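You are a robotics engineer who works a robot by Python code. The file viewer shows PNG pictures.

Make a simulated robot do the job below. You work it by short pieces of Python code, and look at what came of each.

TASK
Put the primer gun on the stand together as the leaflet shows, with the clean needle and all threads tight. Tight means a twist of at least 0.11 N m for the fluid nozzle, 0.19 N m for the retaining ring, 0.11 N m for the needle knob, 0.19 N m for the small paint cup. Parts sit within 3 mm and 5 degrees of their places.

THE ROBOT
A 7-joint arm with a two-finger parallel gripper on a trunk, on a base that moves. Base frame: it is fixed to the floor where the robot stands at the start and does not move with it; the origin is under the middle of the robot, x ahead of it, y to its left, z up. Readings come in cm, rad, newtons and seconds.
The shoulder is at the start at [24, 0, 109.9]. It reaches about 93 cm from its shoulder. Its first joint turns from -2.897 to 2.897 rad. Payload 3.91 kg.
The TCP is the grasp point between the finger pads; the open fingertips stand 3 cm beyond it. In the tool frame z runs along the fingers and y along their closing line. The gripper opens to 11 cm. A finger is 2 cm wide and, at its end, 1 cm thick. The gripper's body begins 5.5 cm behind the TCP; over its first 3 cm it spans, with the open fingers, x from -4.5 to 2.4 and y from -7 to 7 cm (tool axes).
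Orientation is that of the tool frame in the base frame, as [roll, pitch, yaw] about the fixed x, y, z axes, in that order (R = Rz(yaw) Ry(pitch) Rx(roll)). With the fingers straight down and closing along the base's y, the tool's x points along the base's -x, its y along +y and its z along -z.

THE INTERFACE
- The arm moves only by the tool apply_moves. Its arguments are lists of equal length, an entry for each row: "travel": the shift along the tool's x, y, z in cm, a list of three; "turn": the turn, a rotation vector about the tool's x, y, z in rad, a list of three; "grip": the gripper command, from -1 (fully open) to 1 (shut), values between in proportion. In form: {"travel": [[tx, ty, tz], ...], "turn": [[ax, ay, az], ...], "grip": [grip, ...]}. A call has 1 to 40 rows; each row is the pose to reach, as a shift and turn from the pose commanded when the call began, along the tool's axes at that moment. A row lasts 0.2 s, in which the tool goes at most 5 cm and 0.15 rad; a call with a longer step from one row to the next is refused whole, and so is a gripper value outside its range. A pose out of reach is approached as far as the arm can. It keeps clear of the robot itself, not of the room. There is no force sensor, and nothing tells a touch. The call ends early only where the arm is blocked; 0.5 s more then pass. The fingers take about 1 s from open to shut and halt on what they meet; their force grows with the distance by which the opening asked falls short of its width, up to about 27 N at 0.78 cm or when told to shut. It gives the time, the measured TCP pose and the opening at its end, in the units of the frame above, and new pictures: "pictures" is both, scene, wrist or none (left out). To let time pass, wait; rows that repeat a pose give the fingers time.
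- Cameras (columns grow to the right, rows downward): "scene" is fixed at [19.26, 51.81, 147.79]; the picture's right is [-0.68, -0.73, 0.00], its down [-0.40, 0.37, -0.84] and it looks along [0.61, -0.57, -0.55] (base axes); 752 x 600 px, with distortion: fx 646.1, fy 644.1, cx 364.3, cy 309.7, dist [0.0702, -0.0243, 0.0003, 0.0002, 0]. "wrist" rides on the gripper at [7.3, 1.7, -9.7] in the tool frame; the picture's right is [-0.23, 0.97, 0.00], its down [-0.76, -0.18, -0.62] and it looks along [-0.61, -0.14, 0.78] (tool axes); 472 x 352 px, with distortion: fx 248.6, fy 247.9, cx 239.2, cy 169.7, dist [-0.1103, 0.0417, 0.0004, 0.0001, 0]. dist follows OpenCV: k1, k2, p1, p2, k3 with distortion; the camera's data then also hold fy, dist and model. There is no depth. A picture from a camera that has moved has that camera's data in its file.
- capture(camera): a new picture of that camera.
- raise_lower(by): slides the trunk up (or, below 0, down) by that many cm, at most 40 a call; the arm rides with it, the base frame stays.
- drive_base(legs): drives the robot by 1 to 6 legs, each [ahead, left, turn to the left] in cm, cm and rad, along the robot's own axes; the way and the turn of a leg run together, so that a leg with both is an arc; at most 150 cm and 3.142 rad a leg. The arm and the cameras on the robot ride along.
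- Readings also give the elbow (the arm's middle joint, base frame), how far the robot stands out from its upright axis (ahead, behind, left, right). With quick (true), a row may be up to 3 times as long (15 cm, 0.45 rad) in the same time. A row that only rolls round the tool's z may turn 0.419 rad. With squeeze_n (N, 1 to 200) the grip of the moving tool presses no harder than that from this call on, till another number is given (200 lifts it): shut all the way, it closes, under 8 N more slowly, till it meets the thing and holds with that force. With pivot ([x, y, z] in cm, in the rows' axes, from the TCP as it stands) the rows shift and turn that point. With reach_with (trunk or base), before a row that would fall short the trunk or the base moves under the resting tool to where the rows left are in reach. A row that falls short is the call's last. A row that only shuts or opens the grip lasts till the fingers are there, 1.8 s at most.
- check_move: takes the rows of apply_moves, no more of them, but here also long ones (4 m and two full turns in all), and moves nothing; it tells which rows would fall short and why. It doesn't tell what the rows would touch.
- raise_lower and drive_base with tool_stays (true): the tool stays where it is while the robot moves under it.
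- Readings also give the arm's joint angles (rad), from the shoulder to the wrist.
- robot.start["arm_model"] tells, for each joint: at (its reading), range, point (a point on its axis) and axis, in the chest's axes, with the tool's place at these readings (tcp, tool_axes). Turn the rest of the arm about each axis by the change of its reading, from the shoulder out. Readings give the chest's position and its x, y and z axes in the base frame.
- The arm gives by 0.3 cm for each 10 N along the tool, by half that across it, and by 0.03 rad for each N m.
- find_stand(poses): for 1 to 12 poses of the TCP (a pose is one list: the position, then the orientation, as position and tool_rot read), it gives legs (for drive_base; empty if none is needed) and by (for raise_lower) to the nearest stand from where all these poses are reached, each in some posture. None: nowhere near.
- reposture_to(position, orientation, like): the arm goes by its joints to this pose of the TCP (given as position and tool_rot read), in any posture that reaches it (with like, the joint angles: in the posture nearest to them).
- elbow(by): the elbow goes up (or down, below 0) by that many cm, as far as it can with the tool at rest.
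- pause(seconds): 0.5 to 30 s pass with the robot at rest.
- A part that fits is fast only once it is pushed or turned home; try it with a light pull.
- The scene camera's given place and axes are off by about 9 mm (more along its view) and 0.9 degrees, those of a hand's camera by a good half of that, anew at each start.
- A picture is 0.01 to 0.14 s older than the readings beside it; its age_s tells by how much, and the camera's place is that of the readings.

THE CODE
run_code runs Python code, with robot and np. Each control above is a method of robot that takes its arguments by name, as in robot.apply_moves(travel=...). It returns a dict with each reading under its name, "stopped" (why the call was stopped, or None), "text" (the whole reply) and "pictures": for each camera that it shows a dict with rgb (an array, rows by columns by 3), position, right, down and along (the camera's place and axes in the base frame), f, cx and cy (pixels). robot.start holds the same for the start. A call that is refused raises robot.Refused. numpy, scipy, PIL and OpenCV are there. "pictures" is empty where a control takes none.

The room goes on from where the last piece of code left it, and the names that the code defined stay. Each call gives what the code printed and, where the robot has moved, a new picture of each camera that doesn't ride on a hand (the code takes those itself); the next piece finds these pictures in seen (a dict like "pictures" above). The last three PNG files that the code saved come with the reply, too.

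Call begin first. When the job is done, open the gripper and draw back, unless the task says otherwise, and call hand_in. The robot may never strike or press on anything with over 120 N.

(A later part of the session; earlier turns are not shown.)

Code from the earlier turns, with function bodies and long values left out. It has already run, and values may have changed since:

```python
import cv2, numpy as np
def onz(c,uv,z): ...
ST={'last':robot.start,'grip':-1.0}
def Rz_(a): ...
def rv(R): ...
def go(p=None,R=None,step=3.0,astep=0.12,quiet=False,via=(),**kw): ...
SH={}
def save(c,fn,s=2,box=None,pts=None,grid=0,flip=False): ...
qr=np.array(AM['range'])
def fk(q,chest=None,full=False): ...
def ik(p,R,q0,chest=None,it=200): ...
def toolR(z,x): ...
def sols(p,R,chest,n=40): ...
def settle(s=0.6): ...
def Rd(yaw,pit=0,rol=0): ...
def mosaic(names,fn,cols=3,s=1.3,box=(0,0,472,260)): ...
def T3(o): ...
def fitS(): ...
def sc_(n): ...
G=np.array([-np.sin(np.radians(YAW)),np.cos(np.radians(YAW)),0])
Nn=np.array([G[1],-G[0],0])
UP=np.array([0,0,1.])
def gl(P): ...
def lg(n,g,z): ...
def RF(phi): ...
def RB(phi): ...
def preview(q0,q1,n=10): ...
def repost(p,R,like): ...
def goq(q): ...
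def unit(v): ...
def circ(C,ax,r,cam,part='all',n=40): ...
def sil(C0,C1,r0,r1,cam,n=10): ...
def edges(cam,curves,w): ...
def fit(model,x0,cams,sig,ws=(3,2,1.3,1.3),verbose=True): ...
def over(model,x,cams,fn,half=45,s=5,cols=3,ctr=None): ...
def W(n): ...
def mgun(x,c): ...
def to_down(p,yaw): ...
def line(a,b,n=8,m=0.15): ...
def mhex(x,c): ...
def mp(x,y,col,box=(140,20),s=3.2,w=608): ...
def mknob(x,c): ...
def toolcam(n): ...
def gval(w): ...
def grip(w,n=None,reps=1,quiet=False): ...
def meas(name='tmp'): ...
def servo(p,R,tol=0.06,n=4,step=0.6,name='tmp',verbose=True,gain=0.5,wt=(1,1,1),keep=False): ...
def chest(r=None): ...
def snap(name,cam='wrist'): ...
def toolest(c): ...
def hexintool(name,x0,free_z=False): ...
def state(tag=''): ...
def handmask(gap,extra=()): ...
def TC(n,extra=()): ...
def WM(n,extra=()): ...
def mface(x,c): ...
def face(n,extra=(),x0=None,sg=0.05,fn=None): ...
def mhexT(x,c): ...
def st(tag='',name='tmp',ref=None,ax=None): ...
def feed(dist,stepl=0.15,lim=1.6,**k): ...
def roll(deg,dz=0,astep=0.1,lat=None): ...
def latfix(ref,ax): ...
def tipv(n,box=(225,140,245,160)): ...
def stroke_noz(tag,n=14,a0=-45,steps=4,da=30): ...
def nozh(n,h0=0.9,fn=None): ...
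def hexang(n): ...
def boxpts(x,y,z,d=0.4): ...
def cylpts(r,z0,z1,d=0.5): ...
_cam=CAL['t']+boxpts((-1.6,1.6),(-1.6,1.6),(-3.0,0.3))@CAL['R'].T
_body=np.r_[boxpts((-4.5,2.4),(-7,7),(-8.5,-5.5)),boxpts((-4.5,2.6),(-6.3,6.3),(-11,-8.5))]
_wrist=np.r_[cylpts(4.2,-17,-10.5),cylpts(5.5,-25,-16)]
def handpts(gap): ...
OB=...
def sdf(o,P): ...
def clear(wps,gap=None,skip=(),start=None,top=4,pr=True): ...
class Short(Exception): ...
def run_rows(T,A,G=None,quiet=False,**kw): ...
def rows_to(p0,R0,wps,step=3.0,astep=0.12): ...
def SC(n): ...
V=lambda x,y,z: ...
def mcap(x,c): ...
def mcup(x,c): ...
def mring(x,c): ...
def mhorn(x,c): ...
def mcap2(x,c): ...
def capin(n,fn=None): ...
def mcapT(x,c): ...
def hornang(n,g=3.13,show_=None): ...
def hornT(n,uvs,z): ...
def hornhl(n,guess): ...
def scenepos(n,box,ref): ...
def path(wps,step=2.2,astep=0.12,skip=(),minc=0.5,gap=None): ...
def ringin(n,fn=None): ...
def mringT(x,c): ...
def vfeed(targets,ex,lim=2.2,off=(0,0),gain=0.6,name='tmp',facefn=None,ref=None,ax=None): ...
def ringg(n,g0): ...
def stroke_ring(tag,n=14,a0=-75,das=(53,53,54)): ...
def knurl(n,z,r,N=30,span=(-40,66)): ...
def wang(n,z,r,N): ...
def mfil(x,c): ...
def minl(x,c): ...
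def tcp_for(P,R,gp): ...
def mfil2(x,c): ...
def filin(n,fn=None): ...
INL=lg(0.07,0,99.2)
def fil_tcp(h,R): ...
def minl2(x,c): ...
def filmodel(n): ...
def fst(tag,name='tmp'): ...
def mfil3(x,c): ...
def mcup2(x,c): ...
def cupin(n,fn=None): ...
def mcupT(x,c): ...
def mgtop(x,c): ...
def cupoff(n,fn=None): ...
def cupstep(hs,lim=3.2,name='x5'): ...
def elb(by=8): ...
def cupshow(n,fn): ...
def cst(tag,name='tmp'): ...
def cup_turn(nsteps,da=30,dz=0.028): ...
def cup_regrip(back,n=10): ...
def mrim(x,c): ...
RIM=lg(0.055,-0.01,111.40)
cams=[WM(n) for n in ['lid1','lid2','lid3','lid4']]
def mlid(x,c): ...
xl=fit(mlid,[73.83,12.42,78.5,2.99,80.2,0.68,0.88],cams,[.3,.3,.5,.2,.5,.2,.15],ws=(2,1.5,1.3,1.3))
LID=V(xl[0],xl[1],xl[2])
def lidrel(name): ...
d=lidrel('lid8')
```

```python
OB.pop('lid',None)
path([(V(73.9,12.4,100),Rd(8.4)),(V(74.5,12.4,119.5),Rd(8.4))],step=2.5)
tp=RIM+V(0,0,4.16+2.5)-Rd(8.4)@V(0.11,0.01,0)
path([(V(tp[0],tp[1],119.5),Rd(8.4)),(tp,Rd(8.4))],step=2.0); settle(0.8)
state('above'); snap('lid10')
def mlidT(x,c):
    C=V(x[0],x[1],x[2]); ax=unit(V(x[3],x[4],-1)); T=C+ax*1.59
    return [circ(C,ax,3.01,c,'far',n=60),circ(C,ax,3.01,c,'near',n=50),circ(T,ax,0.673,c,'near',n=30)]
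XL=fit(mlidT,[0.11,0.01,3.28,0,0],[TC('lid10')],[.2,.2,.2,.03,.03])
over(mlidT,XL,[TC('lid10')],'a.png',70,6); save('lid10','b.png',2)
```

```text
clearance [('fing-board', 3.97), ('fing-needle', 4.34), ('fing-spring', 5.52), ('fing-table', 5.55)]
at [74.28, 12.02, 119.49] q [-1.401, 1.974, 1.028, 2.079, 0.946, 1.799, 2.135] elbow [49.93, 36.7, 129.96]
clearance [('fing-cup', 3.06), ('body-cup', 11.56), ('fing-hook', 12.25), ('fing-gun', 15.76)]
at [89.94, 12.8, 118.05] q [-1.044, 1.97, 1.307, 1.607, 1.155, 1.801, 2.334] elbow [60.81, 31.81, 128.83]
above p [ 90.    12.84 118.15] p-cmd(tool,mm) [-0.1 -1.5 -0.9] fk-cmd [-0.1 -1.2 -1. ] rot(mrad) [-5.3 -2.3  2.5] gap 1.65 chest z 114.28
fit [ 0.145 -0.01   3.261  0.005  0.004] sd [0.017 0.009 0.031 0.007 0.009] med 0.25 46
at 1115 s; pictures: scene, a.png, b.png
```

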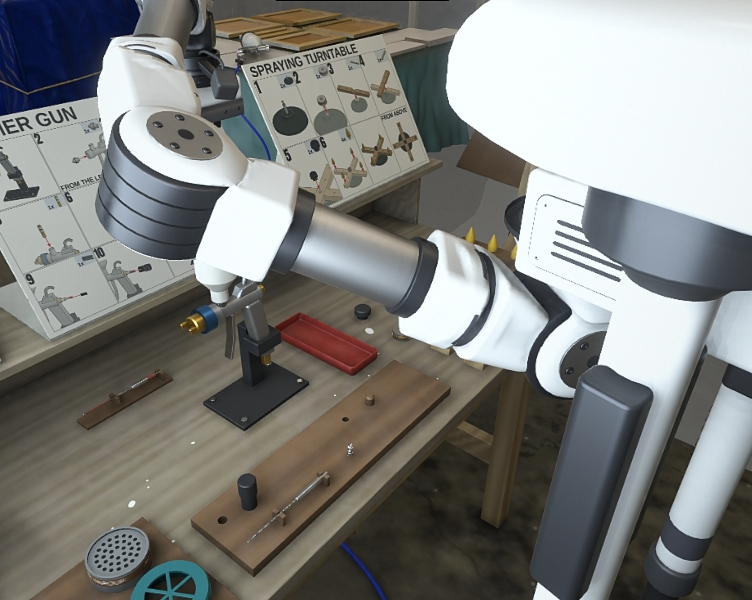

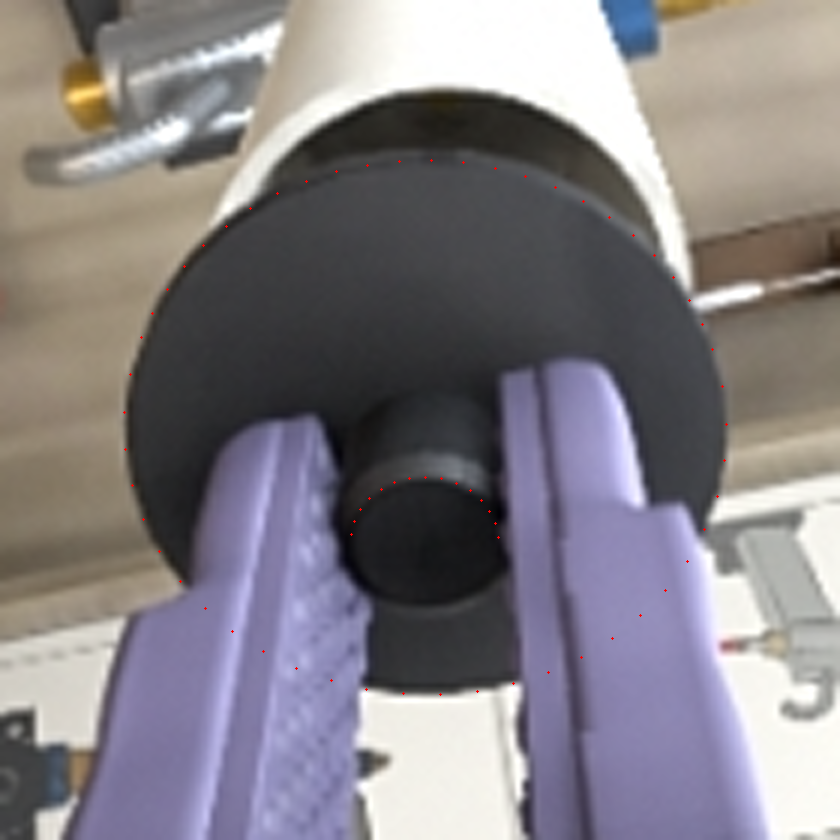

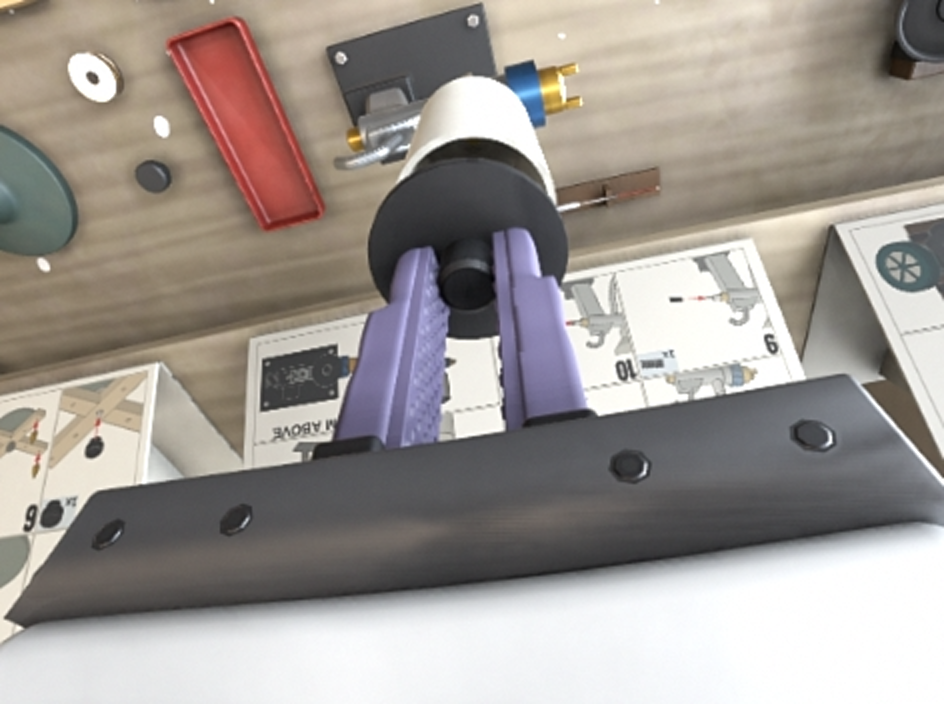

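```python
def mcupv(x,c):
    t=lg(x[0],x[1],111.40); b=t-9.55*UP
    return [circ(b,UP,2.902,c,'near',n=60)[2:-2]]+sil(t-2.5*UP,b+0.4*UP,2.902,2.902,c,14)
LT=V(0.13,0,3.27)
def lidoff(name,fn=None):
    c=snap(name); p,R=toolest(c); cw=WM(name); x=fit(mcupv,[0.055,-0.01],[cw],[.3,.3],verbose=False,ws=(3,2,1.3))
    if fn: over(mcupv,x,[cw],fn,70,6)
    p2,R2=cw['T']; b=gl(p2+R2@(LT+[0,0,0.88])); dv=(p-ST['cp'])@np.array([Nn,G,UP]).T*10
    print(name,'plug bottom',b.round(2),'cup seen',x.round(2),'off vis',(b[:2]-x).round(2),'off abs',(b[:2]-[0.055,-0.01]).round(2),'dev',dv.round(1),'rot',(rv(ST['cR'].T@R)*1e3).round(1),'gap',c['gap'])
    return (b[:2]-x)*0.7+(b[:2]-[0.055,-0.01])*0.3,b[2]
o,z=lidoff('l11','a.png')
go(ST['cp']-0.8*(o[0]*Nn+o[1]*G)+[0,0,(112.2-z)],step=0.5,quiet=True); settle(0.7); o,z=lidoff('l12')
go(ST['cp']-0.7*(o[0]*Nn+o[1]*G)+[0,0,(111.7-z)],step=0.2,quiet=True); settle(0.7); o,z=lidoff('l13','b.png')
```

```text
l11 plug bottom [  0.06  -0.15 114.  ] cup seen [0.02 0.1 ] off vis [ 0.04 -0.25] off abs [ 0.   -0.14] dev [ 0.1 -1.5  0.9] rot [-5.3 -2.3  2.5] gap 1.65
l12 plug bottom [  0.09  -0.09 112.09] cup seen [0.04 0.02] off vis [ 0.05 -0.12] off abs [ 0.04 -0.08] dev [ 0.6 -2.7 -0.2] rot [-5.5 -2.8  3.9] gap 1.65
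l13 plug bottom [  0.03   0.16 111.82] cup seen [0.05 0.05] off vis [-0.02  0.11] off abs [-0.03  0.17] dev [ 0.3 -0.9  0.9] rot [-4.6 -3.7  3.2] gap 1.65
at 1119 s; pictures: scene, a.png, b.png
```

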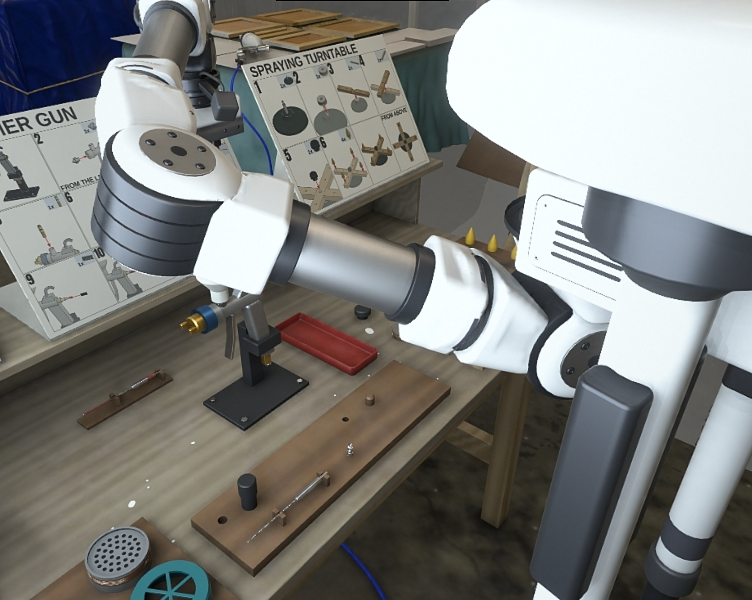

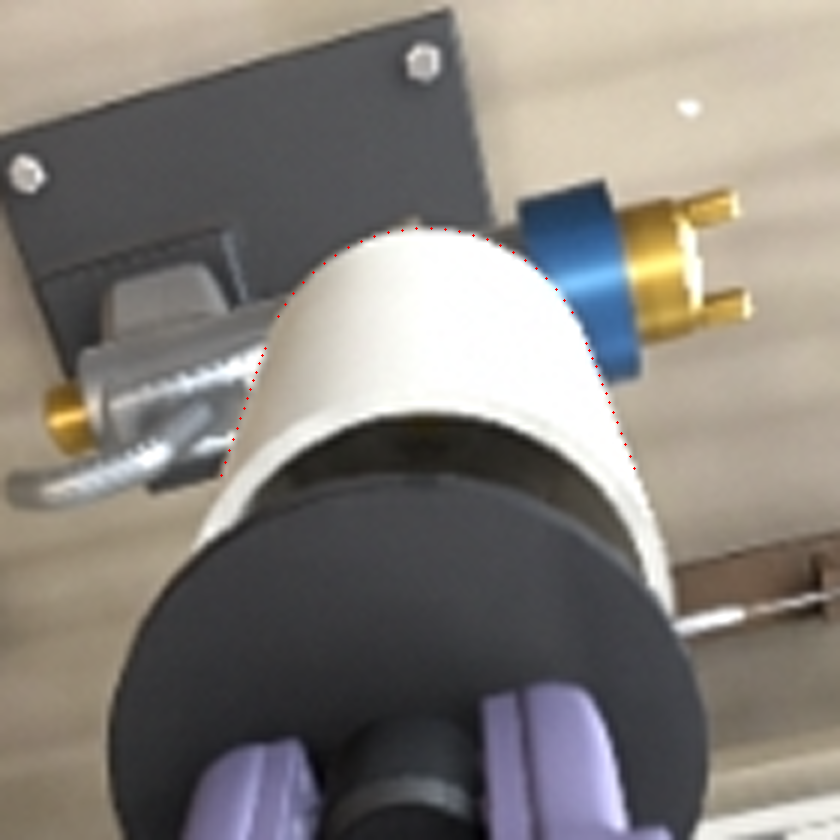

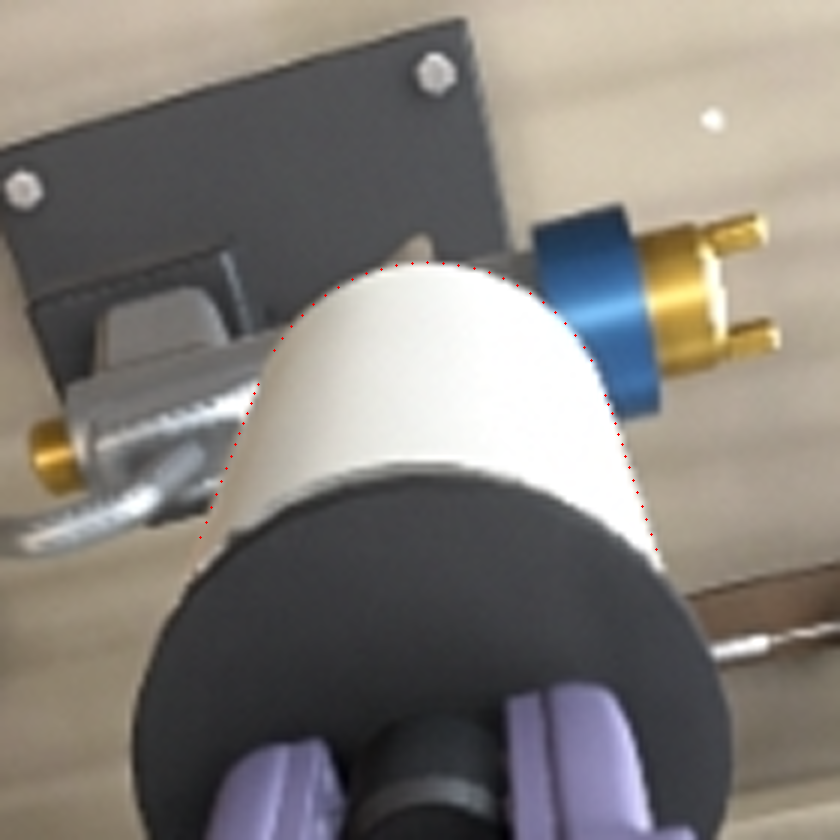

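```python
go(ST['cp']-0.6*(o[0]*Nn+o[1]*G)+[0,0,-0.15],step=0.2,quiet=True); settle(0.6); o,z=lidoff('l14')
for i in range(9):
    lat=-0.5*(o[0]*Nn+o[1]*G) if z>111.3 else 0
    go(ST['cp']+lat+[0,0,-0.15],step=0.2,quiet=True); settle(0.5); o,z=lidoff('l15')
    p,R=toolest(SH['l15'])
    if p[2]-ST['cp'][2]>0.28: break
XL=fit(mlidT,XL,[TC('l15')],[.2,.2,.2,.03,.03]); save('l15','a.png',4,(130,20,340,220))
```

```text
l14 plug bottom [  0.06   0.07 111.56] cup seen [0.07 0.09] off vis [-0.01 -0.02] off abs [0.   0.08] dev [ 0.6 -1.  -0.1] rot [-3.6 -2.5  1.9] gap 1.65
l15 plug bottom [  0.02  -0.07 111.4 ] cup seen [0.11 0.03] off vis [-0.1 -0.1] off abs [-0.04 -0.06] dev [ 0.1 -2.3 -0.3] rot [-3.1 -3.   2.9] gap 1.65
l15 plug bottom [  0.04  -0.   111.31] cup seen [0.07 0.06] off vis [-0.03 -0.06] off abs [-0.02  0.01] dev [-0.2 -2.1  0.4] rot [-5.8 -4.6  2.5] gap 1.65
l15 plug bottom [  0.03   0.   111.03] cup seen [0.03 0.07] off vis [-0.   -0.07] off abs [-0.03  0.01] dev [-0.3 -2.3 -0.9] rot [-4.5 -3.1  3.6] gap 1.65
l15 plug bottom [  0.13   0.02 110.95] cup seen [0.07 0.02] off vis [ 0.06 -0.  ] off abs [0.08 0.03] dev [ 0.7 -2.1 -0.2] rot [-4.6 -3.1  3.7] gap 1.65
l15 plug bottom [  0.03  -0.01 110.91] cup seen [0.04 0.06] off vis [-0.01 -0.07] off abs [-0.02  0.  ] dev [-0.3 -2.4  0.9] rot [-5.9 -3.6  2.6] gap 1.65
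l15 plug bottom [  0.05  -0.02 110.89] cup seen [0.06 0.04] off vis [-0.01 -0.06] off abs [-0.01 -0.01] dev [-0.2 -2.5  2.2] rot [-4.7 -5.   3.4] gap 1.65
l15 plug bottom [  0.05  -0.01 110.89] cup seen [0.05 0.06] off vis [-0.   -0.07] off abs [-0. -0.] dev [-0.2 -2.4  3.7] rot [-4.7 -5.4  3. ] gap 1.65
fit [0.204 0.012 3.221 0.014 0.009] sd [0.016 0.01  0.036 0.009 0.01 ] med 0.42 48
at 1127 s; pictures: scene, a.png
```

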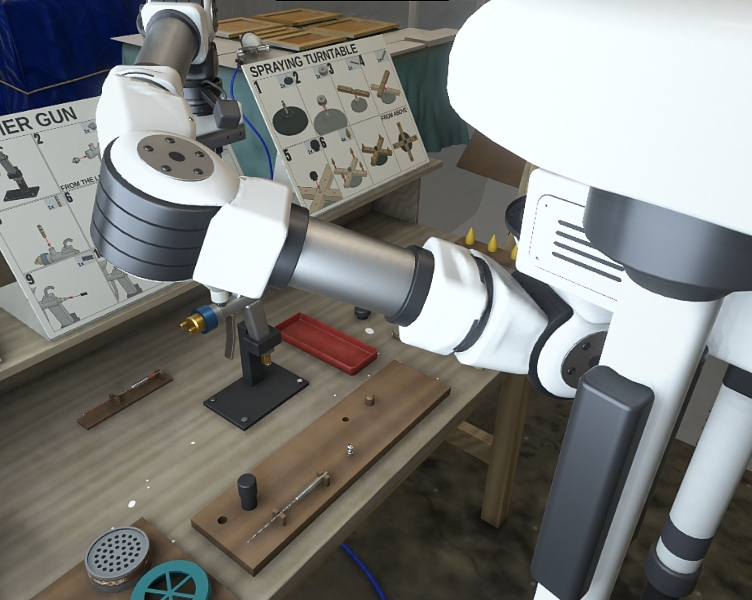

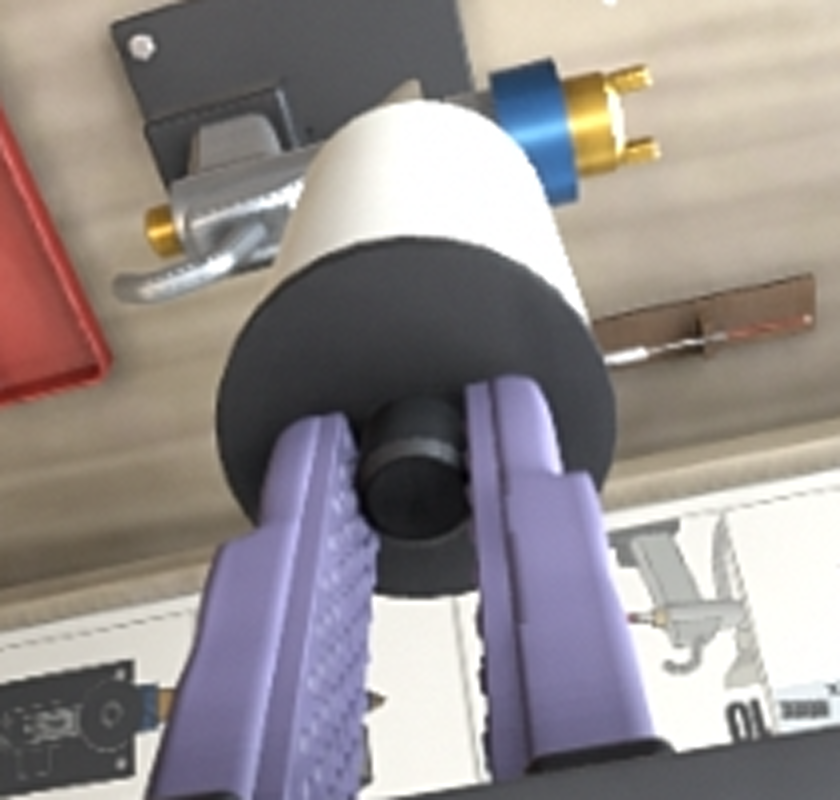

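```python
go(ST['cp']+[0,0,-0.15],step=0.2,quiet=True); settle(0.6); o,z=lidoff('l16')
for i in range(6):
    go(ST['cp']+[0,0,0.13],step=0.2,quiet=True); settle(0.5); o,z=lidoff('l17')
    p,R=toolest(SH['l17'])
    if z>111.0 or p[2]-ST['cp'][2]<-0.15: break
XL=fit(mlidT,XL,[TC('l17')],[.2,.2,.2,.03,.03])
```

```text
l16 plug bottom [  0.03  -0.02 110.9 ] cup seen [0.04 0.04] off vis [-0.   -0.06] off abs [-0.02 -0.01] dev [-0.4 -2.5  5.3] rot [-4.1 -5.5  4.1] gap 1.65
l17 plug bottom [  0.05  -0.02 110.89] cup seen [0.05 0.04] off vis [-0.   -0.06] off abs [-0.01 -0.01] dev [-0.2 -2.5  3.9] rot [-4.1 -5.4  3.1] gap 1.65
l17 plug bottom [  0.04  -0.04 110.88] cup seen [0.04 0.02] off vis [-0.   -0.06] off abs [-0.01 -0.03] dev [-0.3 -2.6  2.5] rot [-3.5 -4.3  3.2] gap 1.65
l17 plug bottom [  0.02  -0.01 110.85] cup seen [0.02 0.05] off vis [ 0.01 -0.06] off abs [-0.03 -0.  ] dev [-0.4 -2.4  0.9] rot [-4.2 -2.8  3.2] gap 1.65
l17 plug bottom [  0.04  -0.03 110.85] cup seen [0.02 0.05] off vis [ 0.01 -0.08] off abs [-0.02 -0.02] dev [-0.2 -2.6 -0.4] rot [-4.6 -2.   3.6] gap 1.65
l17 plug bottom [  0.03   0.09 111.09] cup seen [0.05 0.08] off vis [-0.02  0.02] off abs [-0.03  0.1 ] dev [-0.4 -1.4  0.7] rot [-4.4 -4.2  3.6] gap 1.65
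fit [0.188 0.008 3.261 0.027 0.015] sd [0.016 0.009 0.037 0.009 0.011] med 0.32 48
at 1132 s; pictures: scene
```

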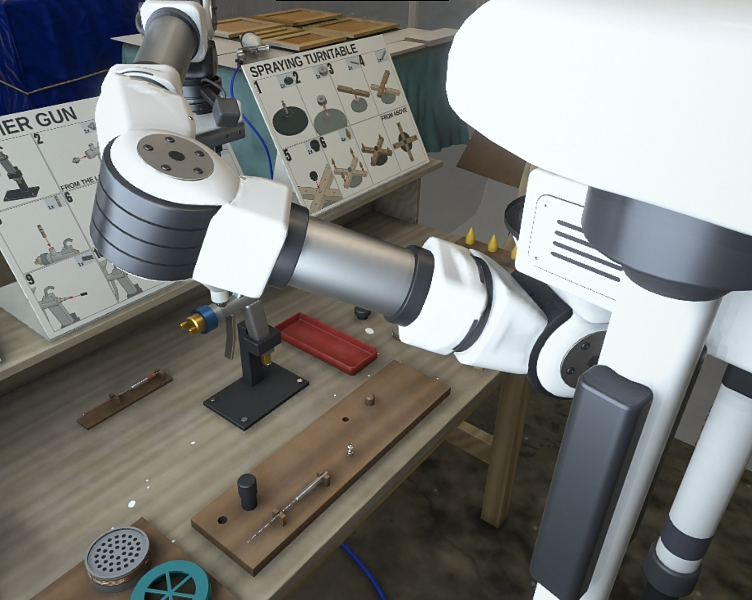

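```python
def lz(tag):
    c=snap('tmp'); p,R=toolest(c); dv=(p-ST['cp'])@np.array([Nn,G,UP]).T*10
    x=fit(lambda x,c:mlidT([x[0],x[1],x[2],0,0],c),[0.13,0,3.27],[TC('tmp')],[.1,.1,.2],verbose=False)
    print(tag,'disc top',gl(p+R@V(*x)).round(2),'in hand',x.round(2),'dev',dv.round(1)); return dv,(p+R@V(*x))[2]
go(ST['cp']-0.08*G,quiet=True)
for i in range(8):
    go(ST['cp']+[0,0,-0.12],step=0.2,quiet=True); settle(0.5); dv,z=lz('push')
    if dv[2]>7: break
go(ST['cp']+[0,0,(dv[2]-1.5)/10],step=0.2,quiet=True); settle(0.5); dv,z=lz('ease')
for i in range(8):
    go(ST['cp']+[0,0,0.05],step=0.2,quiet=True); settle(0.5); dv,z=lz('pull')
    if z>111.88 or dv[2]<-1.6: break
```

```text
push disc top [  0.     0.02 111.95] in hand [0.21 0.02 3.19] dev [ 0.2 -1.5  0.9]
push disc top [ -0.01  -0.01 111.8 ] in hand [0.21 0.02 3.2 ] dev [ 0.1 -1.8  0.6]
push disc top [ -0.03  -0.03 111.84] in hand [0.21 0.02 3.19] dev [-0.2 -1.9  2.2]
push disc top [ -0.02   0.01 111.83] in hand [0.21 0.02 3.19] dev [ 0.  -1.6  3.3]
push disc top [ -0.06  -0.02 111.81] in hand [0.22 0.02 3.18] dev [-0.5 -1.8  4.2]
push disc top [ -0.04  -0.   111.82] in hand [0.22 0.02 3.19] dev [-0.3 -1.6  5.5]
push disc top [ -0.02   0.02 111.78] in hand [0.2  0.02 3.15] dev [-0.3 -1.4  6. ]
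push disc top [ -0.06   0.06 111.75] in hand [0.19 0.01 3.11] dev [-0.8 -1.   6.5]
ease disc top [  0.02  -0.01 111.86] in hand [0.18 0.01 3.11] dev [-0.  -1.7  2.6]
pull disc top [  0.02   0.02 111.85] in hand [0.18 0.01 3.11] dev [ 0.  -1.4  2. ]
pull disc top [  0.03   0.03 111.89] in hand [0.18 0.02 3.11] dev [ 0.1 -1.4  1.8]
at 1143 s; pictures: scene
```

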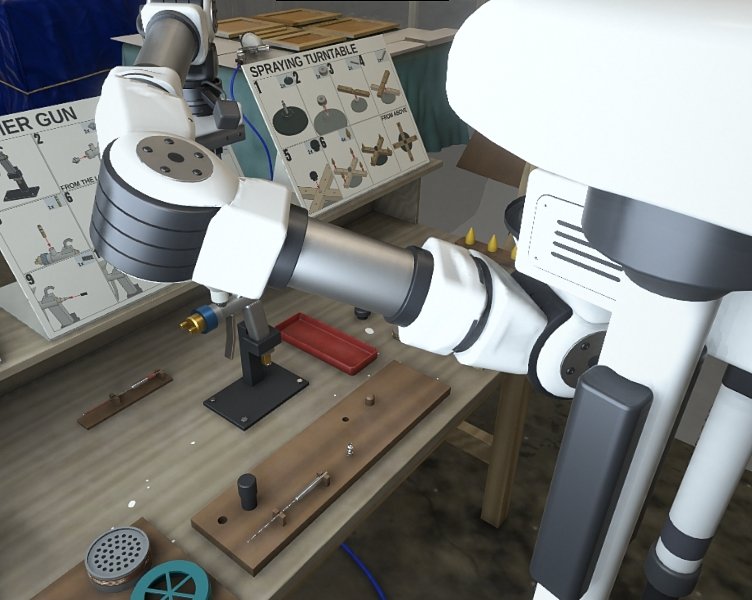

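```python
for i in range(9):
    go(ST['cp']+[0,0,0.05],step=0.2,quiet=True); settle(0.5); dv,z=lz('pull')
    if z>111.99 or dv[2]<-1.6: break
print([k for k in SH.keys() if 'leaf' in k or 'lf' in k])
```

```text
pull disc top [  0.03   0.05 111.85] in hand [0.18 0.01 3.11] dev [ 0.1 -1.2  0.9]
pull disc top [  0.02   0.02 111.88] in hand [0.18 0.02 3.11] dev [ 0.1 -1.4  0.7]
pull disc top [  0.03   0.02 111.88] in hand [0.18 0.01 3.11] dev [ 0.1 -1.4  0.2]
pull disc top [  0.03   0.01 111.88] in hand [0.18 0.02 3.1 ] dev [ 0.2 -1.5 -0.3]
pull disc top [  0.02   0.02 111.88] in hand [0.18 0.02 3.1 ] dev [ 0.1 -1.5 -0.8]
pull disc top [  0.03   0.02 111.88] in hand [0.18 0.02 3.1 ] dev [ 0.2 -1.4 -1.3]
pull disc top [  0.03   0.02 111.87] in hand [0.18 0.02 3.11] dev [ 0.2 -1.4 -1.9]
[]
at 1149 s; pictures: scene
```

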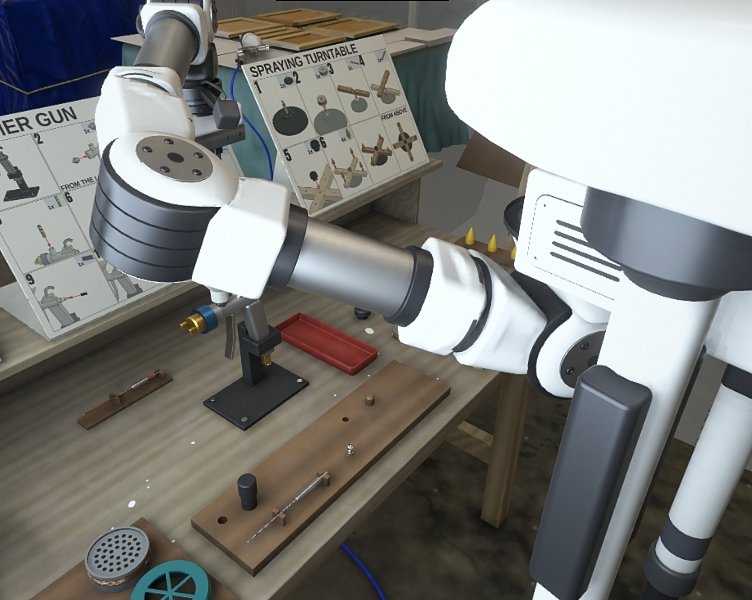

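```python
go(ST['cp']+[0,0,-0.4],step=0.2,quiet=True); settle(0.5); dv,z=lz('push')
go(ST['cp']+[0,0,-(0.6-dv[2]/10)],step=0.15,quiet=True); settle(0.6); dv,z=lz('push')
go(ST['cp']+[0,0,(dv[2]-1.5)/10],step=0.15,quiet=True); settle(0.6); dv,z=lz('ease')
grip(4.0,quiet=True); snap('lidon1')
go(ST['cp']+[0,0,2],step=0.5,quiet=True); go(ST['cp']+[0,0,2.5],step=1,quiet=True); settle(0.5); snap('lidon2')
path([(ST['cp']+[-7,0,0],Rd(8.4))]); settle(0.6); snap('lidon3')
OB['cup']=('v',INL[0],INL[1],3.05,99,113.5)
mosaic(['lidon1','lidon2','lidon3'],'a.png',3,3,(130,10,340,260))
```

```text
push disc top [  0.03   0.06 111.88] in hand [0.19 0.02 3.1 ] dev [ 0.3 -1.1  2.1]
push disc top [  0.02   0.01 111.83] in hand [0.18 0.01 3.11] dev [ 0.  -1.5  5.7]
ease disc top [  0.05   0.05 111.84] in hand [0.18 0.01 3.11] dev [ 0.3 -1.1  1.5]
clearance [('fing-cup', 4.3), ('body-cup', 12.8), ('fing-hook', 13.36), ('fing-gun', 17.0)]
at [82.84, 12.8, 119.27] q [-1.213, 1.981, 1.182, 1.829, 1.066, 1.808, 2.239] elbow [55.82, 34.63, 129.48]
at 1158 s; pictures: scene, a.png
```

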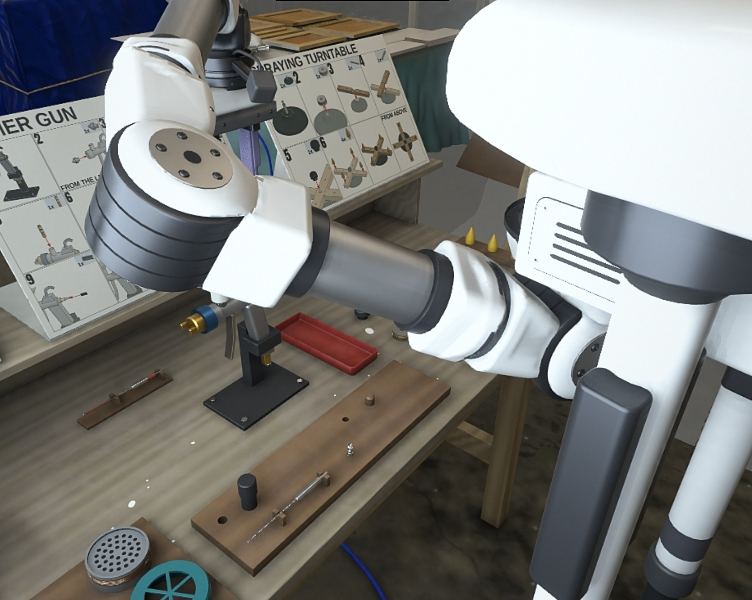

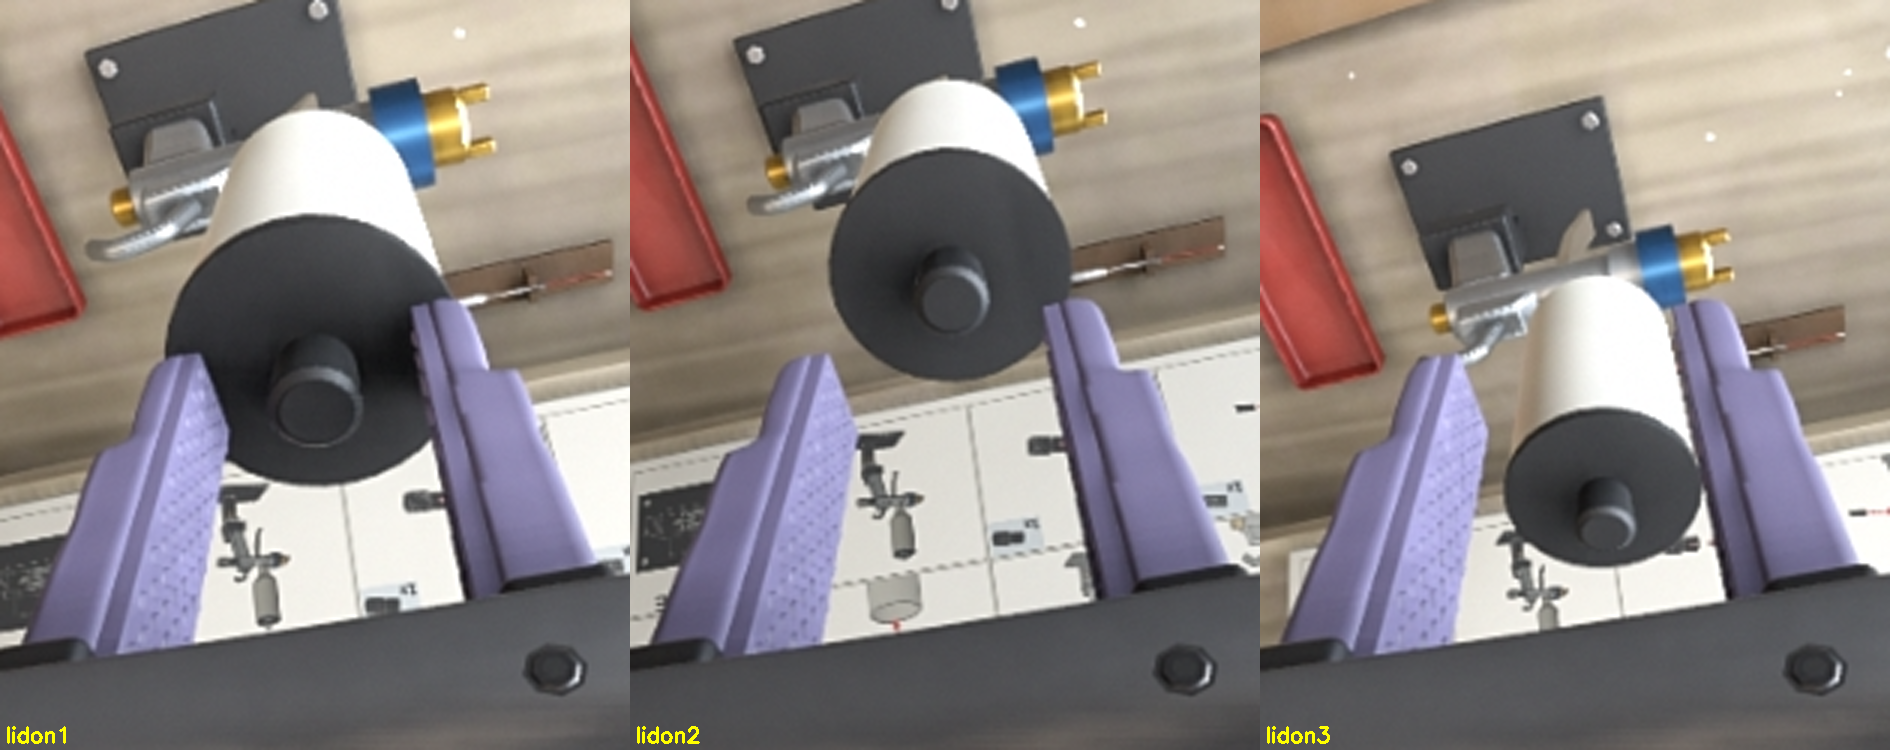

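```python
print(qr); q=np.array(ST['last']['joint angles']); print(q, ST['last']['trunk travel left (down, up)'])
def armclear(q,ch=None,gap=4,skip=()):
    p,R,P,_=fk(q,ch,True); best=[]
    segs=[('upper',P[1],P[3],7.5),('fore',P[3],P[5],6.0),('wr',P[5],p-R[:,2]*20,6.0)]
    for nme,a,b,r in segs:
        pts=a+(b-a)*np.linspace(0,1,25)[:,None]
        for on,o in OB.items():
            if on not in skip: best.append((sdf(o,pts).min()-r,nme+'-'+on))
    for hn,Pp in handpts(gap).items():
        Pw=Pp@R.T+p
        for on,o in OB.items():
            if on not in skip: best.append((sdf(o,Pw).min(),hn+'-'+on))
    return min(best)
def prev2(q0,q1,n=6):
    for t in np.linspace(0,1,n+1):
        qq=np.array(q0)*(1-t)+np.array(q1)*t; p,R,P,_=fk(qq,None,True); c=armclear(qq)
        print(round(t,2),'tcp',p.round(0),'wrist',P[5].round(0),'elbow',P[3].round(0),'z',R[:,2].round(1),round(c[0],1),c[1])
# self motion with tool fixed
for P_,R_ in [(V(80,5,120),Rd(60)),(V(88,0,122),Rd(98,20))]:
    S=sols(P_,R_,chest(),60); S=[s for s in S if s[1][5]>0]; S.sort(key=lambda s:s[2][1])
    print(P_)
    for s in S[::2]: print(round(s[0],2),s[1].round(2),s[2].round(0))
```

```text
[[-2.862  2.862]
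 [-1.152  2.164]
 [-2.566  2.566]
 [ 0.035  2.566]
 [-2.862  2.862]
 [-2.007  2.007]
 [-3.002  3.002]]
[-1.211  1.981  1.183  1.826  1.065  1.81   2.239] [-65.7, 2.6]
[ 80.   5. 120.]
0.04 [ 1.17  2.12 -1.18  1.93 -0.92  1.69  3.  ] [ 56. -21. 134.]
0.04 [ 1.17  2.12 -1.18  1.93 -0.92  1.69  3.  ] [ 56. -21. 134.]
0.0 [ 1.19  2.16 -1.2   1.93 -0.89  1.66  2.98] [ 55. -21. 135.]
0.0 [-1.19  2.16  1.2   1.93  0.89  1.65  1.21] [ 55.  31. 135.]
0.0 [-0.98  1.79  0.99  1.93  1.12  2.01  0.98] [ 63.  32. 124.]
0.0 [-0.98  1.79  0.99  1.93  1.12  2.01  0.98] [ 63.  32. 124.]
0.0 [-0.98  1.79  0.99  1.93  1.12  2.01  0.98] [ 63.  32. 124.]
[ 88.   0. 122.]
0.0 [ 0.94  1.66 -0.93  1.56 -1.14  2.01  2.28] [ 65. -22. 119.]
0.0 [ 0.94  1.66 -0.93  1.56 -1.14  2.01  2.28] [ 65. -22. 119.]
0.0 [ 1.16  2.16 -1.42  1.56 -0.65  1.58  1.93] [ 56. -21. 135.]
0.0 [ 1.16  2.16 -1.42  1.56 -0.65  1.58  1.93] [ 56. -21. 135.]
at 1158 s; pictures: none, as the robot has not moved
```

```python
SEQ=[q,[-0.95,1.85,0.9,1.75,0.9,1.75,2.1],[-0.5,1.7,0.45,1.55,0.5,1.7,2.0],[0,1.65,0,1.45,0,1.7,2.0],[0.5,1.7,-0.45,1.55,-0.5,1.7,2.0],[0.95,1.85,-0.9,1.75,-0.9,1.75,2.0],[1.15,1.95,-1.3,1.9,-1.1,1.65,2.1]]
for a,b in zip(SEQ[:-1],SEQ[1:]): prev2(a,b,2); print()
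```

```text
0.0 tcp [ 83.  13. 119.] wrist [ 83.  13. 140.] elbow [ 56.  34. 130.] z [ 0.  0. -1.] 4.0 fing-cup
0.5 tcp [ 83.   5. 123.] wrist [ 82.   9. 144.] elbow [ 60.  33. 128.] z [ 0.  -0.2 -1. ] 8.2 fing-cup
1.0 tcp [ 81.  -1. 128.] wrist [ 81.   7. 147.] elbow [ 63.  31. 126.] z [ 0.  -0.4 -0.9] 16.0 fing-cup

0.0 tcp [ 81.  -1. 128.] wrist [ 81.   7. 147.] elbow [ 63.  31. 126.] z [ 0.  -0.4 -0.9] 16.0 fing-cup
0.5 tcp [ 75.  -8. 137.] wrist [ 80.   6. 152.] elbow [ 69.  26. 124.] z [-0.2 -0.7 -0.7] 16.9 upper-cup
1.0 tcp [ 69.  -8. 146.] wrist [ 81.   7. 154.] elbow [ 73.  21. 122.] z [-0.5 -0.7 -0.4] 10.1 upper-cup

0.0 tcp [ 69.  -8. 146.] wrist [ 81.   7. 154.] elbow [ 73.  21. 122.] z [-0.5 -0.7 -0.4] 10.1 upper-cup
0.5 tcp [ 62.  -3. 152.] wrist [ 80.   6. 156.] elbow [ 76.  13. 121.] z [-0.9 -0.5 -0.2] 6.0 upper-cup
1.0 tcp [ 61.   5. 154.] wrist [ 82.   5. 156.] elbow [ 77.   5. 120.] z [-1.   0.  -0.1] 6.5 upper-cup

0.0 tcp [ 61.   5. 154.] wrist [ 82.   5. 156.] elbow [ 77.   5. 120.] z [-1.   0.  -0.1] 6.5 upper-cup
0.5 tcp [ 62.  13. 152.] wrist [ 80.   4. 156.] elbow [ 76.  -3. 121.] z [-0.9  0.5 -0.2] 12.3 upper-cup
1.0 tcp [ 69.  18. 146.] wrist [ 81.   3. 154.] elbow [ 73. -11. 122.] z [-0.5  0.7 -0.4] 19.7 upper-cup

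0.0 tcp [ 69.  18. 146.] wrist [ 81.   3. 154.] elbow [ 73. -11. 122.] z [-0.5  0.7 -0.4] 19.7 upper-cup
0.5 tcp [ 75.  18. 137.] wrist [ 80.   4. 152.] elbow [ 69. -16. 124.] z [-0.2  0.7 -0.7] 24.1 fing-cup
1.0 tcp [ 81.  11. 128.] wrist [ 81.   3. 147.] elbow [ 63. -21. 126.] z [ 0.   0.4 -0.9] 12.7 fing-cup

0.0 tcp [ 81.  11. 128.] wrist [ 81.   3. 147.] elbow [ 63. -21. 126.] z [ 0.   0.4 -0.9] 12.7 fing-cup
0.5 tcp [ 84.   7. 121.] wrist [ 83.   3. 141.] elbow [ 61. -23. 127.] z [ 0.   0.2 -1. ] 5.2 fing-cup
1.0 tcp [ 84.   1. 113.] wrist [ 84.   0. 134.] elbow [ 58. -24. 128.] z [ 0.  0. -1.] 6.4 body-cup
at 1158 s; pictures: none, as the robot has not moved
```

```python
SEQ=[q,[-0.95,1.88,0.9,1.7,0.9,1.65,2.1],[-0.5,1.8,0.5,1.35,0.8,1.3,2.0],[-0.2,1.78,0.2,1.1,0.4,0.9,2.0],[0.2,1.78,-0.2,1.1,-0.4,0.9,2.0],[0.5,1.8,-0.5,1.35,-0.8,1.3,2.0],[0.95,1.88,-0.9,1.7,-0.9,1.65,2.0],[1.25,2.0,-1.2,2.0,-1.0,1.75,2.1]]
for a,b in zip(SEQ[:-1],SEQ[1:]): prev2(a,b,2); print()
```

```text
0.0 tcp [ 83.  13. 119.] wrist [ 83.  13. 140.] elbow [ 56.  34. 130.] z [ 0.  0. -1.] 4.0 fing-cup
0.5 tcp [ 84.   5. 124.] wrist [ 82.  10. 144.] elbow [ 60.  33. 128.] z [ 0.1 -0.2 -1. ] 8.7 fing-cup
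1.0 tcp [ 83.  -2. 131.] wrist [ 81.   8. 148.] elbow [ 63.  31. 127.] z [ 0.1 -0.5 -0.9] 17.9 fing-cup

0.0 tcp [ 83.  -2. 131.] wrist [ 81.   8. 148.] elbow [ 63.  31. 127.] z [ 0.1 -0.5 -0.9] 17.9 fing-cup
0.5 tcp [ 83. -10. 143.] wrist [ 82.   7. 154.] elbow [ 68.  26. 126.] z [ 0.  -0.8 -0.5] 18.1 upper-cup
1.0 tcp [ 81. -13. 155.] wrist [ 84.   8. 157.] elbow [ 72.  20. 125.] z [-0.1 -1.  -0.1] 12.3 upper-cup

0.0 tcp [ 81. -13. 155.] wrist [ 84.   8. 157.] elbow [ 72.  20. 125.] z [-0.1 -1.  -0.1] 12.3 upper-cup
0.5 tcp [ 79. -10. 165.] wrist [ 86.   8. 158.] elbow [ 74.  16. 125.] z [-0.3 -0.9  0.3] 10.0 upper-cup
1.0 tcp [ 80.  -4. 173.] wrist [ 89.   8. 158.] elbow [ 75.  11. 125.] z [-0.4 -0.6  0.7] 8.9 upper-cup

0.0 tcp [ 80.  -4. 173.] wrist [ 89.   8. 158.] elbow [ 75.  11. 125.] z [-0.4 -0.6  0.7] 8.9 upper-cup
0.5 tcp [ 76.   5. 175.] wrist [ 88.   5. 159.] elbow [ 76.   5. 125.] z [-0.6  0.   0.8] 10.0 upper-cup
1.0 tcp [ 80.  14. 173.] wrist [ 89.   2. 158.] elbow [ 75.  -1. 125.] z [-0.4  0.6  0.7] 13.2 upper-cup

0.0 tcp [ 80.  14. 173.] wrist [ 89.   2. 158.] elbow [ 75.  -1. 125.] z [-0.4  0.6  0.7] 13.2 upper-cup
0.5 tcp [ 79.  20. 165.] wrist [ 86.   2. 158.] elbow [ 74.  -6. 125.] z [-0.3  0.9  0.3] 16.9 upper-cup
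1.0 tcp [ 81.  23. 155.] wrist [ 84.   2. 157.] elbow [ 72. -10. 125.] z [-0.1  1.  -0.1] 20.9 upper-cup

0.0 tcp [ 81.  23. 155.] wrist [ 84.   2. 157.] elbow [ 72. -10. 125.] z [-0.1  1.  -0.1] 20.9 upper-cup
0.5 tcp [ 83.  20. 143.] wrist [ 82.   3. 154.] elbow [ 68. -16. 126.] z [ 0.   0.8 -0.5] 26.7 fing-cup
1.0 tcp [ 83.  12. 131.] wrist [ 81.   2. 148.] elbow [ 63. -21. 127.] z [ 0.1  0.5 -0.9] 14.0 fing-cup

0.0 tcp [ 83.  12. 131.] wrist [ 81.   2. 148.] elbow [ 63. -21. 127.] z [ 0.1  0.5 -0.9] 14.0 fing-cup
0.5 tcp [ 82.   7. 123.] wrist [ 81.   2. 143.] elbow [ 59. -23. 129.] z [ 0.1  0.2 -1. ] 7.8 fing-cup
1.0 tcp [ 79.   0. 116.] wrist [ 80.   1. 137.] elbow [ 55. -24. 130.] z [-0.1 -0.  -1. ] 9.4 body-cup
at 1158 s; pictures: none, as the robot has not moved
```

```python
for qq in SEQ[1:]:
    ok=goq(qq); qa=np.array(ST['last']['joint angles'])
    if not ok or np.abs(qa-np.array(qq)).max()>0.45 or ST['last']['stopped']: print('halt',qa); break
print(ST['last']['text'])
```

```text
t 1159.4 pos [ 83.36  -2.56 130.39] err(mm) [ 1.4 -1.1 -1.5] rerr(tool,mrad) [-7.   2.2 -1. ] gap 4.04 q [-0.977, 1.923, 0.939, 1.695, 0.857, 1.616, 2.135] stop None
t 1161.0 pos [ 81.15 -12.65 155.  ] err(mm) [ 0.5 -0.4  0.5] rerr(tool,mrad) [-4.5  1.4  0.9] gap 4.04 q [-0.524, 1.815, 0.531, 1.346, 0.759, 1.288, 2.021] stop None
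t 1162.4 pos [ 80.47  -3.75 172.86] err(mm) [ 0.5  0.4 -0.3] rerr(tool,mrad) [-3.6 -2.9 -1.6] gap 4.04 q [-0.192, 1.782, 0.185, 1.094, 0.428, 0.913, 1.981] stop None
t 1164.1 pos [ 80.47  13.98 172.87] err(mm) [ 0.4  0.4 -0.1] rerr(tool,mrad) [ 2.3 -3.5 -4.7] gap 4.04 q [0.202, 1.784, -0.209, 1.098, -0.384, 0.894, 1.984] stop None
t 1165.7 pos [ 80.93  22.66 154.87] err(mm) [-0.3  0.2 -0.8] rerr(tool,mrad) [ 0.4 -0.7 -1.6] gap 4.04 q [0.527, 1.81, -0.529, 1.358, -0.759, 1.276, 1.979] stop None
t 1167.2 pos [ 83.16  12.19 130.69] err(mm) [-0.8 -1.2  0.5] rerr(tool,mrad) [ 2.7 -3.1 -0.6] gap 4.04 q [0.967, 1.892, -0.909, 1.7, -0.883, 1.637, 1.986] stop None
t 1169.2 pos [ 78.65   0.12 116.01] err(mm) [0.2 0.6 0.2] rerr(tool,mrad) [1.9 1.2 1.2] gap 4.04 q [1.258, 2.019, -1.211, 2.004, -0.991, 1.731, 2.093] stop None
time_s: 1169.2
position: [78.65, 0.12, 116.01]
tool_rot: [3.086, -0.007, -1.23]
finger_gap: 4.04
joint angles: [1.258, 2.019, -1.211, 2.004, -0.991, 1.731, 2.093]
elbow: [54.22, -24.39, 130.99]
trunk travel left (down, up): [-65.7, 2.6]
robot x, y, heading: [17.12, 4.81, 0.004]
stands out: [68.0, 34.0, 34.0, 36.9]
chest position: [31.18, 4.99, 113.92]
chest axes: [[1.0, 0.0, 0.0], [0.0, 1.0, 0.0], [0.0, 0.0, 1.0]]
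at 1169 s; pictures: scene
```

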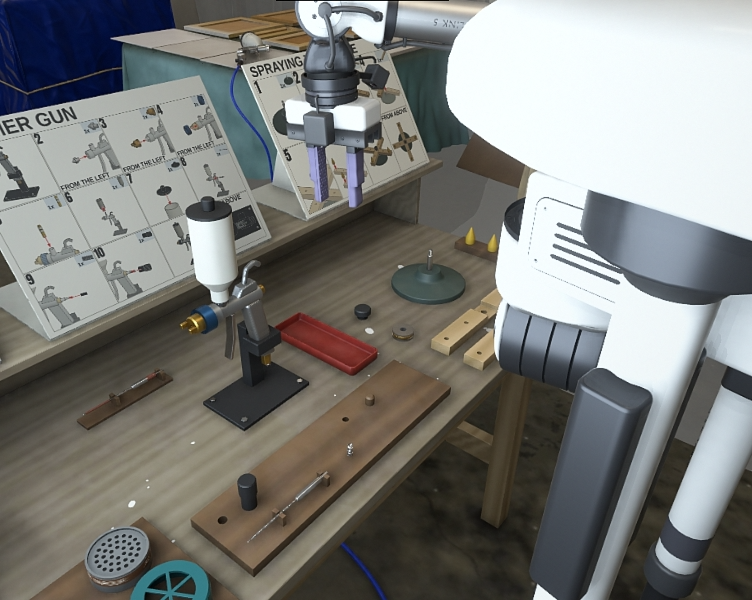

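```python
snap('sc_r','scene'); c=SC('sc_r')
tt=onz(c,(428,283),78); print('turntable',tt.round(1),gl(tt).round(1),'spindle top', [onz(c,(430,252),z).round(1) for z in (82,84,86)])
OB['turnt']=('v',tt[0],tt[1],8,76,80); OB['spindle']=('v',tt[0],tt[1],1.5,76,87)
def RN(lean,yaw=0): return Rz_(np.radians(yaw))@toolR(-UP*np.cos(np.radians(lean))+G*np.sin(np.radians(lean)),-G*np.cos(np.radians(lean))-UP*np.sin(np.radians(lean)))
def apath(wps,skip=(),minc=0.5,amin=1.0,**k):
    # arm-link check along the way with local ik
    q=np.array(ST['last']['joint angles']); T,A=rows_to(ST['cp'],ST['cR'],[(np.array(a,float),b) for a,b in wps],2.5,0.15); worst=(99,''); ch=chest()
    for p,R in zip(T,A):
        q,e=ik(p,R,q,ch,40); pp,RR,P,_=fk(q,ch,True)
        for nme,a,b,r in [('upper',P[1],P[3],8),('fore',P[3],P[5],6.5),('wr',P[5],P[5]+RR[:,2]*2,6.5)]:
            pts=a+(b-a)*np.linspace(0,1,20)[:,None]
            for on,o in OB.items(): worst=min(worst,(round(float(sdf(o,pts).min()-r),1),nme+'-'+on))
    print('arm',worst,'q end',q.round(2)); assert worst[0]>amin,'arm too close'
    path(wps,skip=skip,minc=minc,**k)
grip(5.5,quiet=True)
apath([(lg(-3,-15,110),RN(0)),(lg(0,-12.0,101),RN(0))]); settle(0.7); snap('bs1')
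apath([(lg(0,-13,99),RN(35))]); settle(0.7); snap('bs2')
mosaic(['bs1','bs2'],'a.png',2,2)
```

```text
turntable [ 95.1 -39.1  78. ] [ -2.3 -52.3  78. ] spindle top [array([ 99.5, -44.1,  82. ]), array([ 97. , -41.2,  84. ]), array([ 94.5, -38.2,  86. ])]
arm (4.3, 'wr-cup') q end [ 0.97  1.85 -1.61  1.77 -1.3   1.48  2.2 ]
clearance [('body-hook', 3.5), ('fing-boss', 3.57), ('fing-hook', 3.59), ('fing-gun', 4.0)]
at [91.61, 1.13, 101.07] q [0.972, 1.847, -1.607, 1.766, -1.306, 1.487, 2.203] elbow [63.61, -21.84, 123.79]
arm (6.1, 'wr-cup') q end [ 1.11  1.53 -1.49  1.62 -1.03  1.43  1.91]
clearance [('fing-boss', 2.95), ('fing-gun', 3.5), ('fing-hook', 3.57), ('body-hook', 3.61)]
at [91.67, 0.26, 99.06] q [1.114, 1.539, -1.497, 1.62, -1.021, 1.435, 1.908] elbow [60.38, -25.63, 113.15]
at 1177 s; pictures: scene, a.png
```

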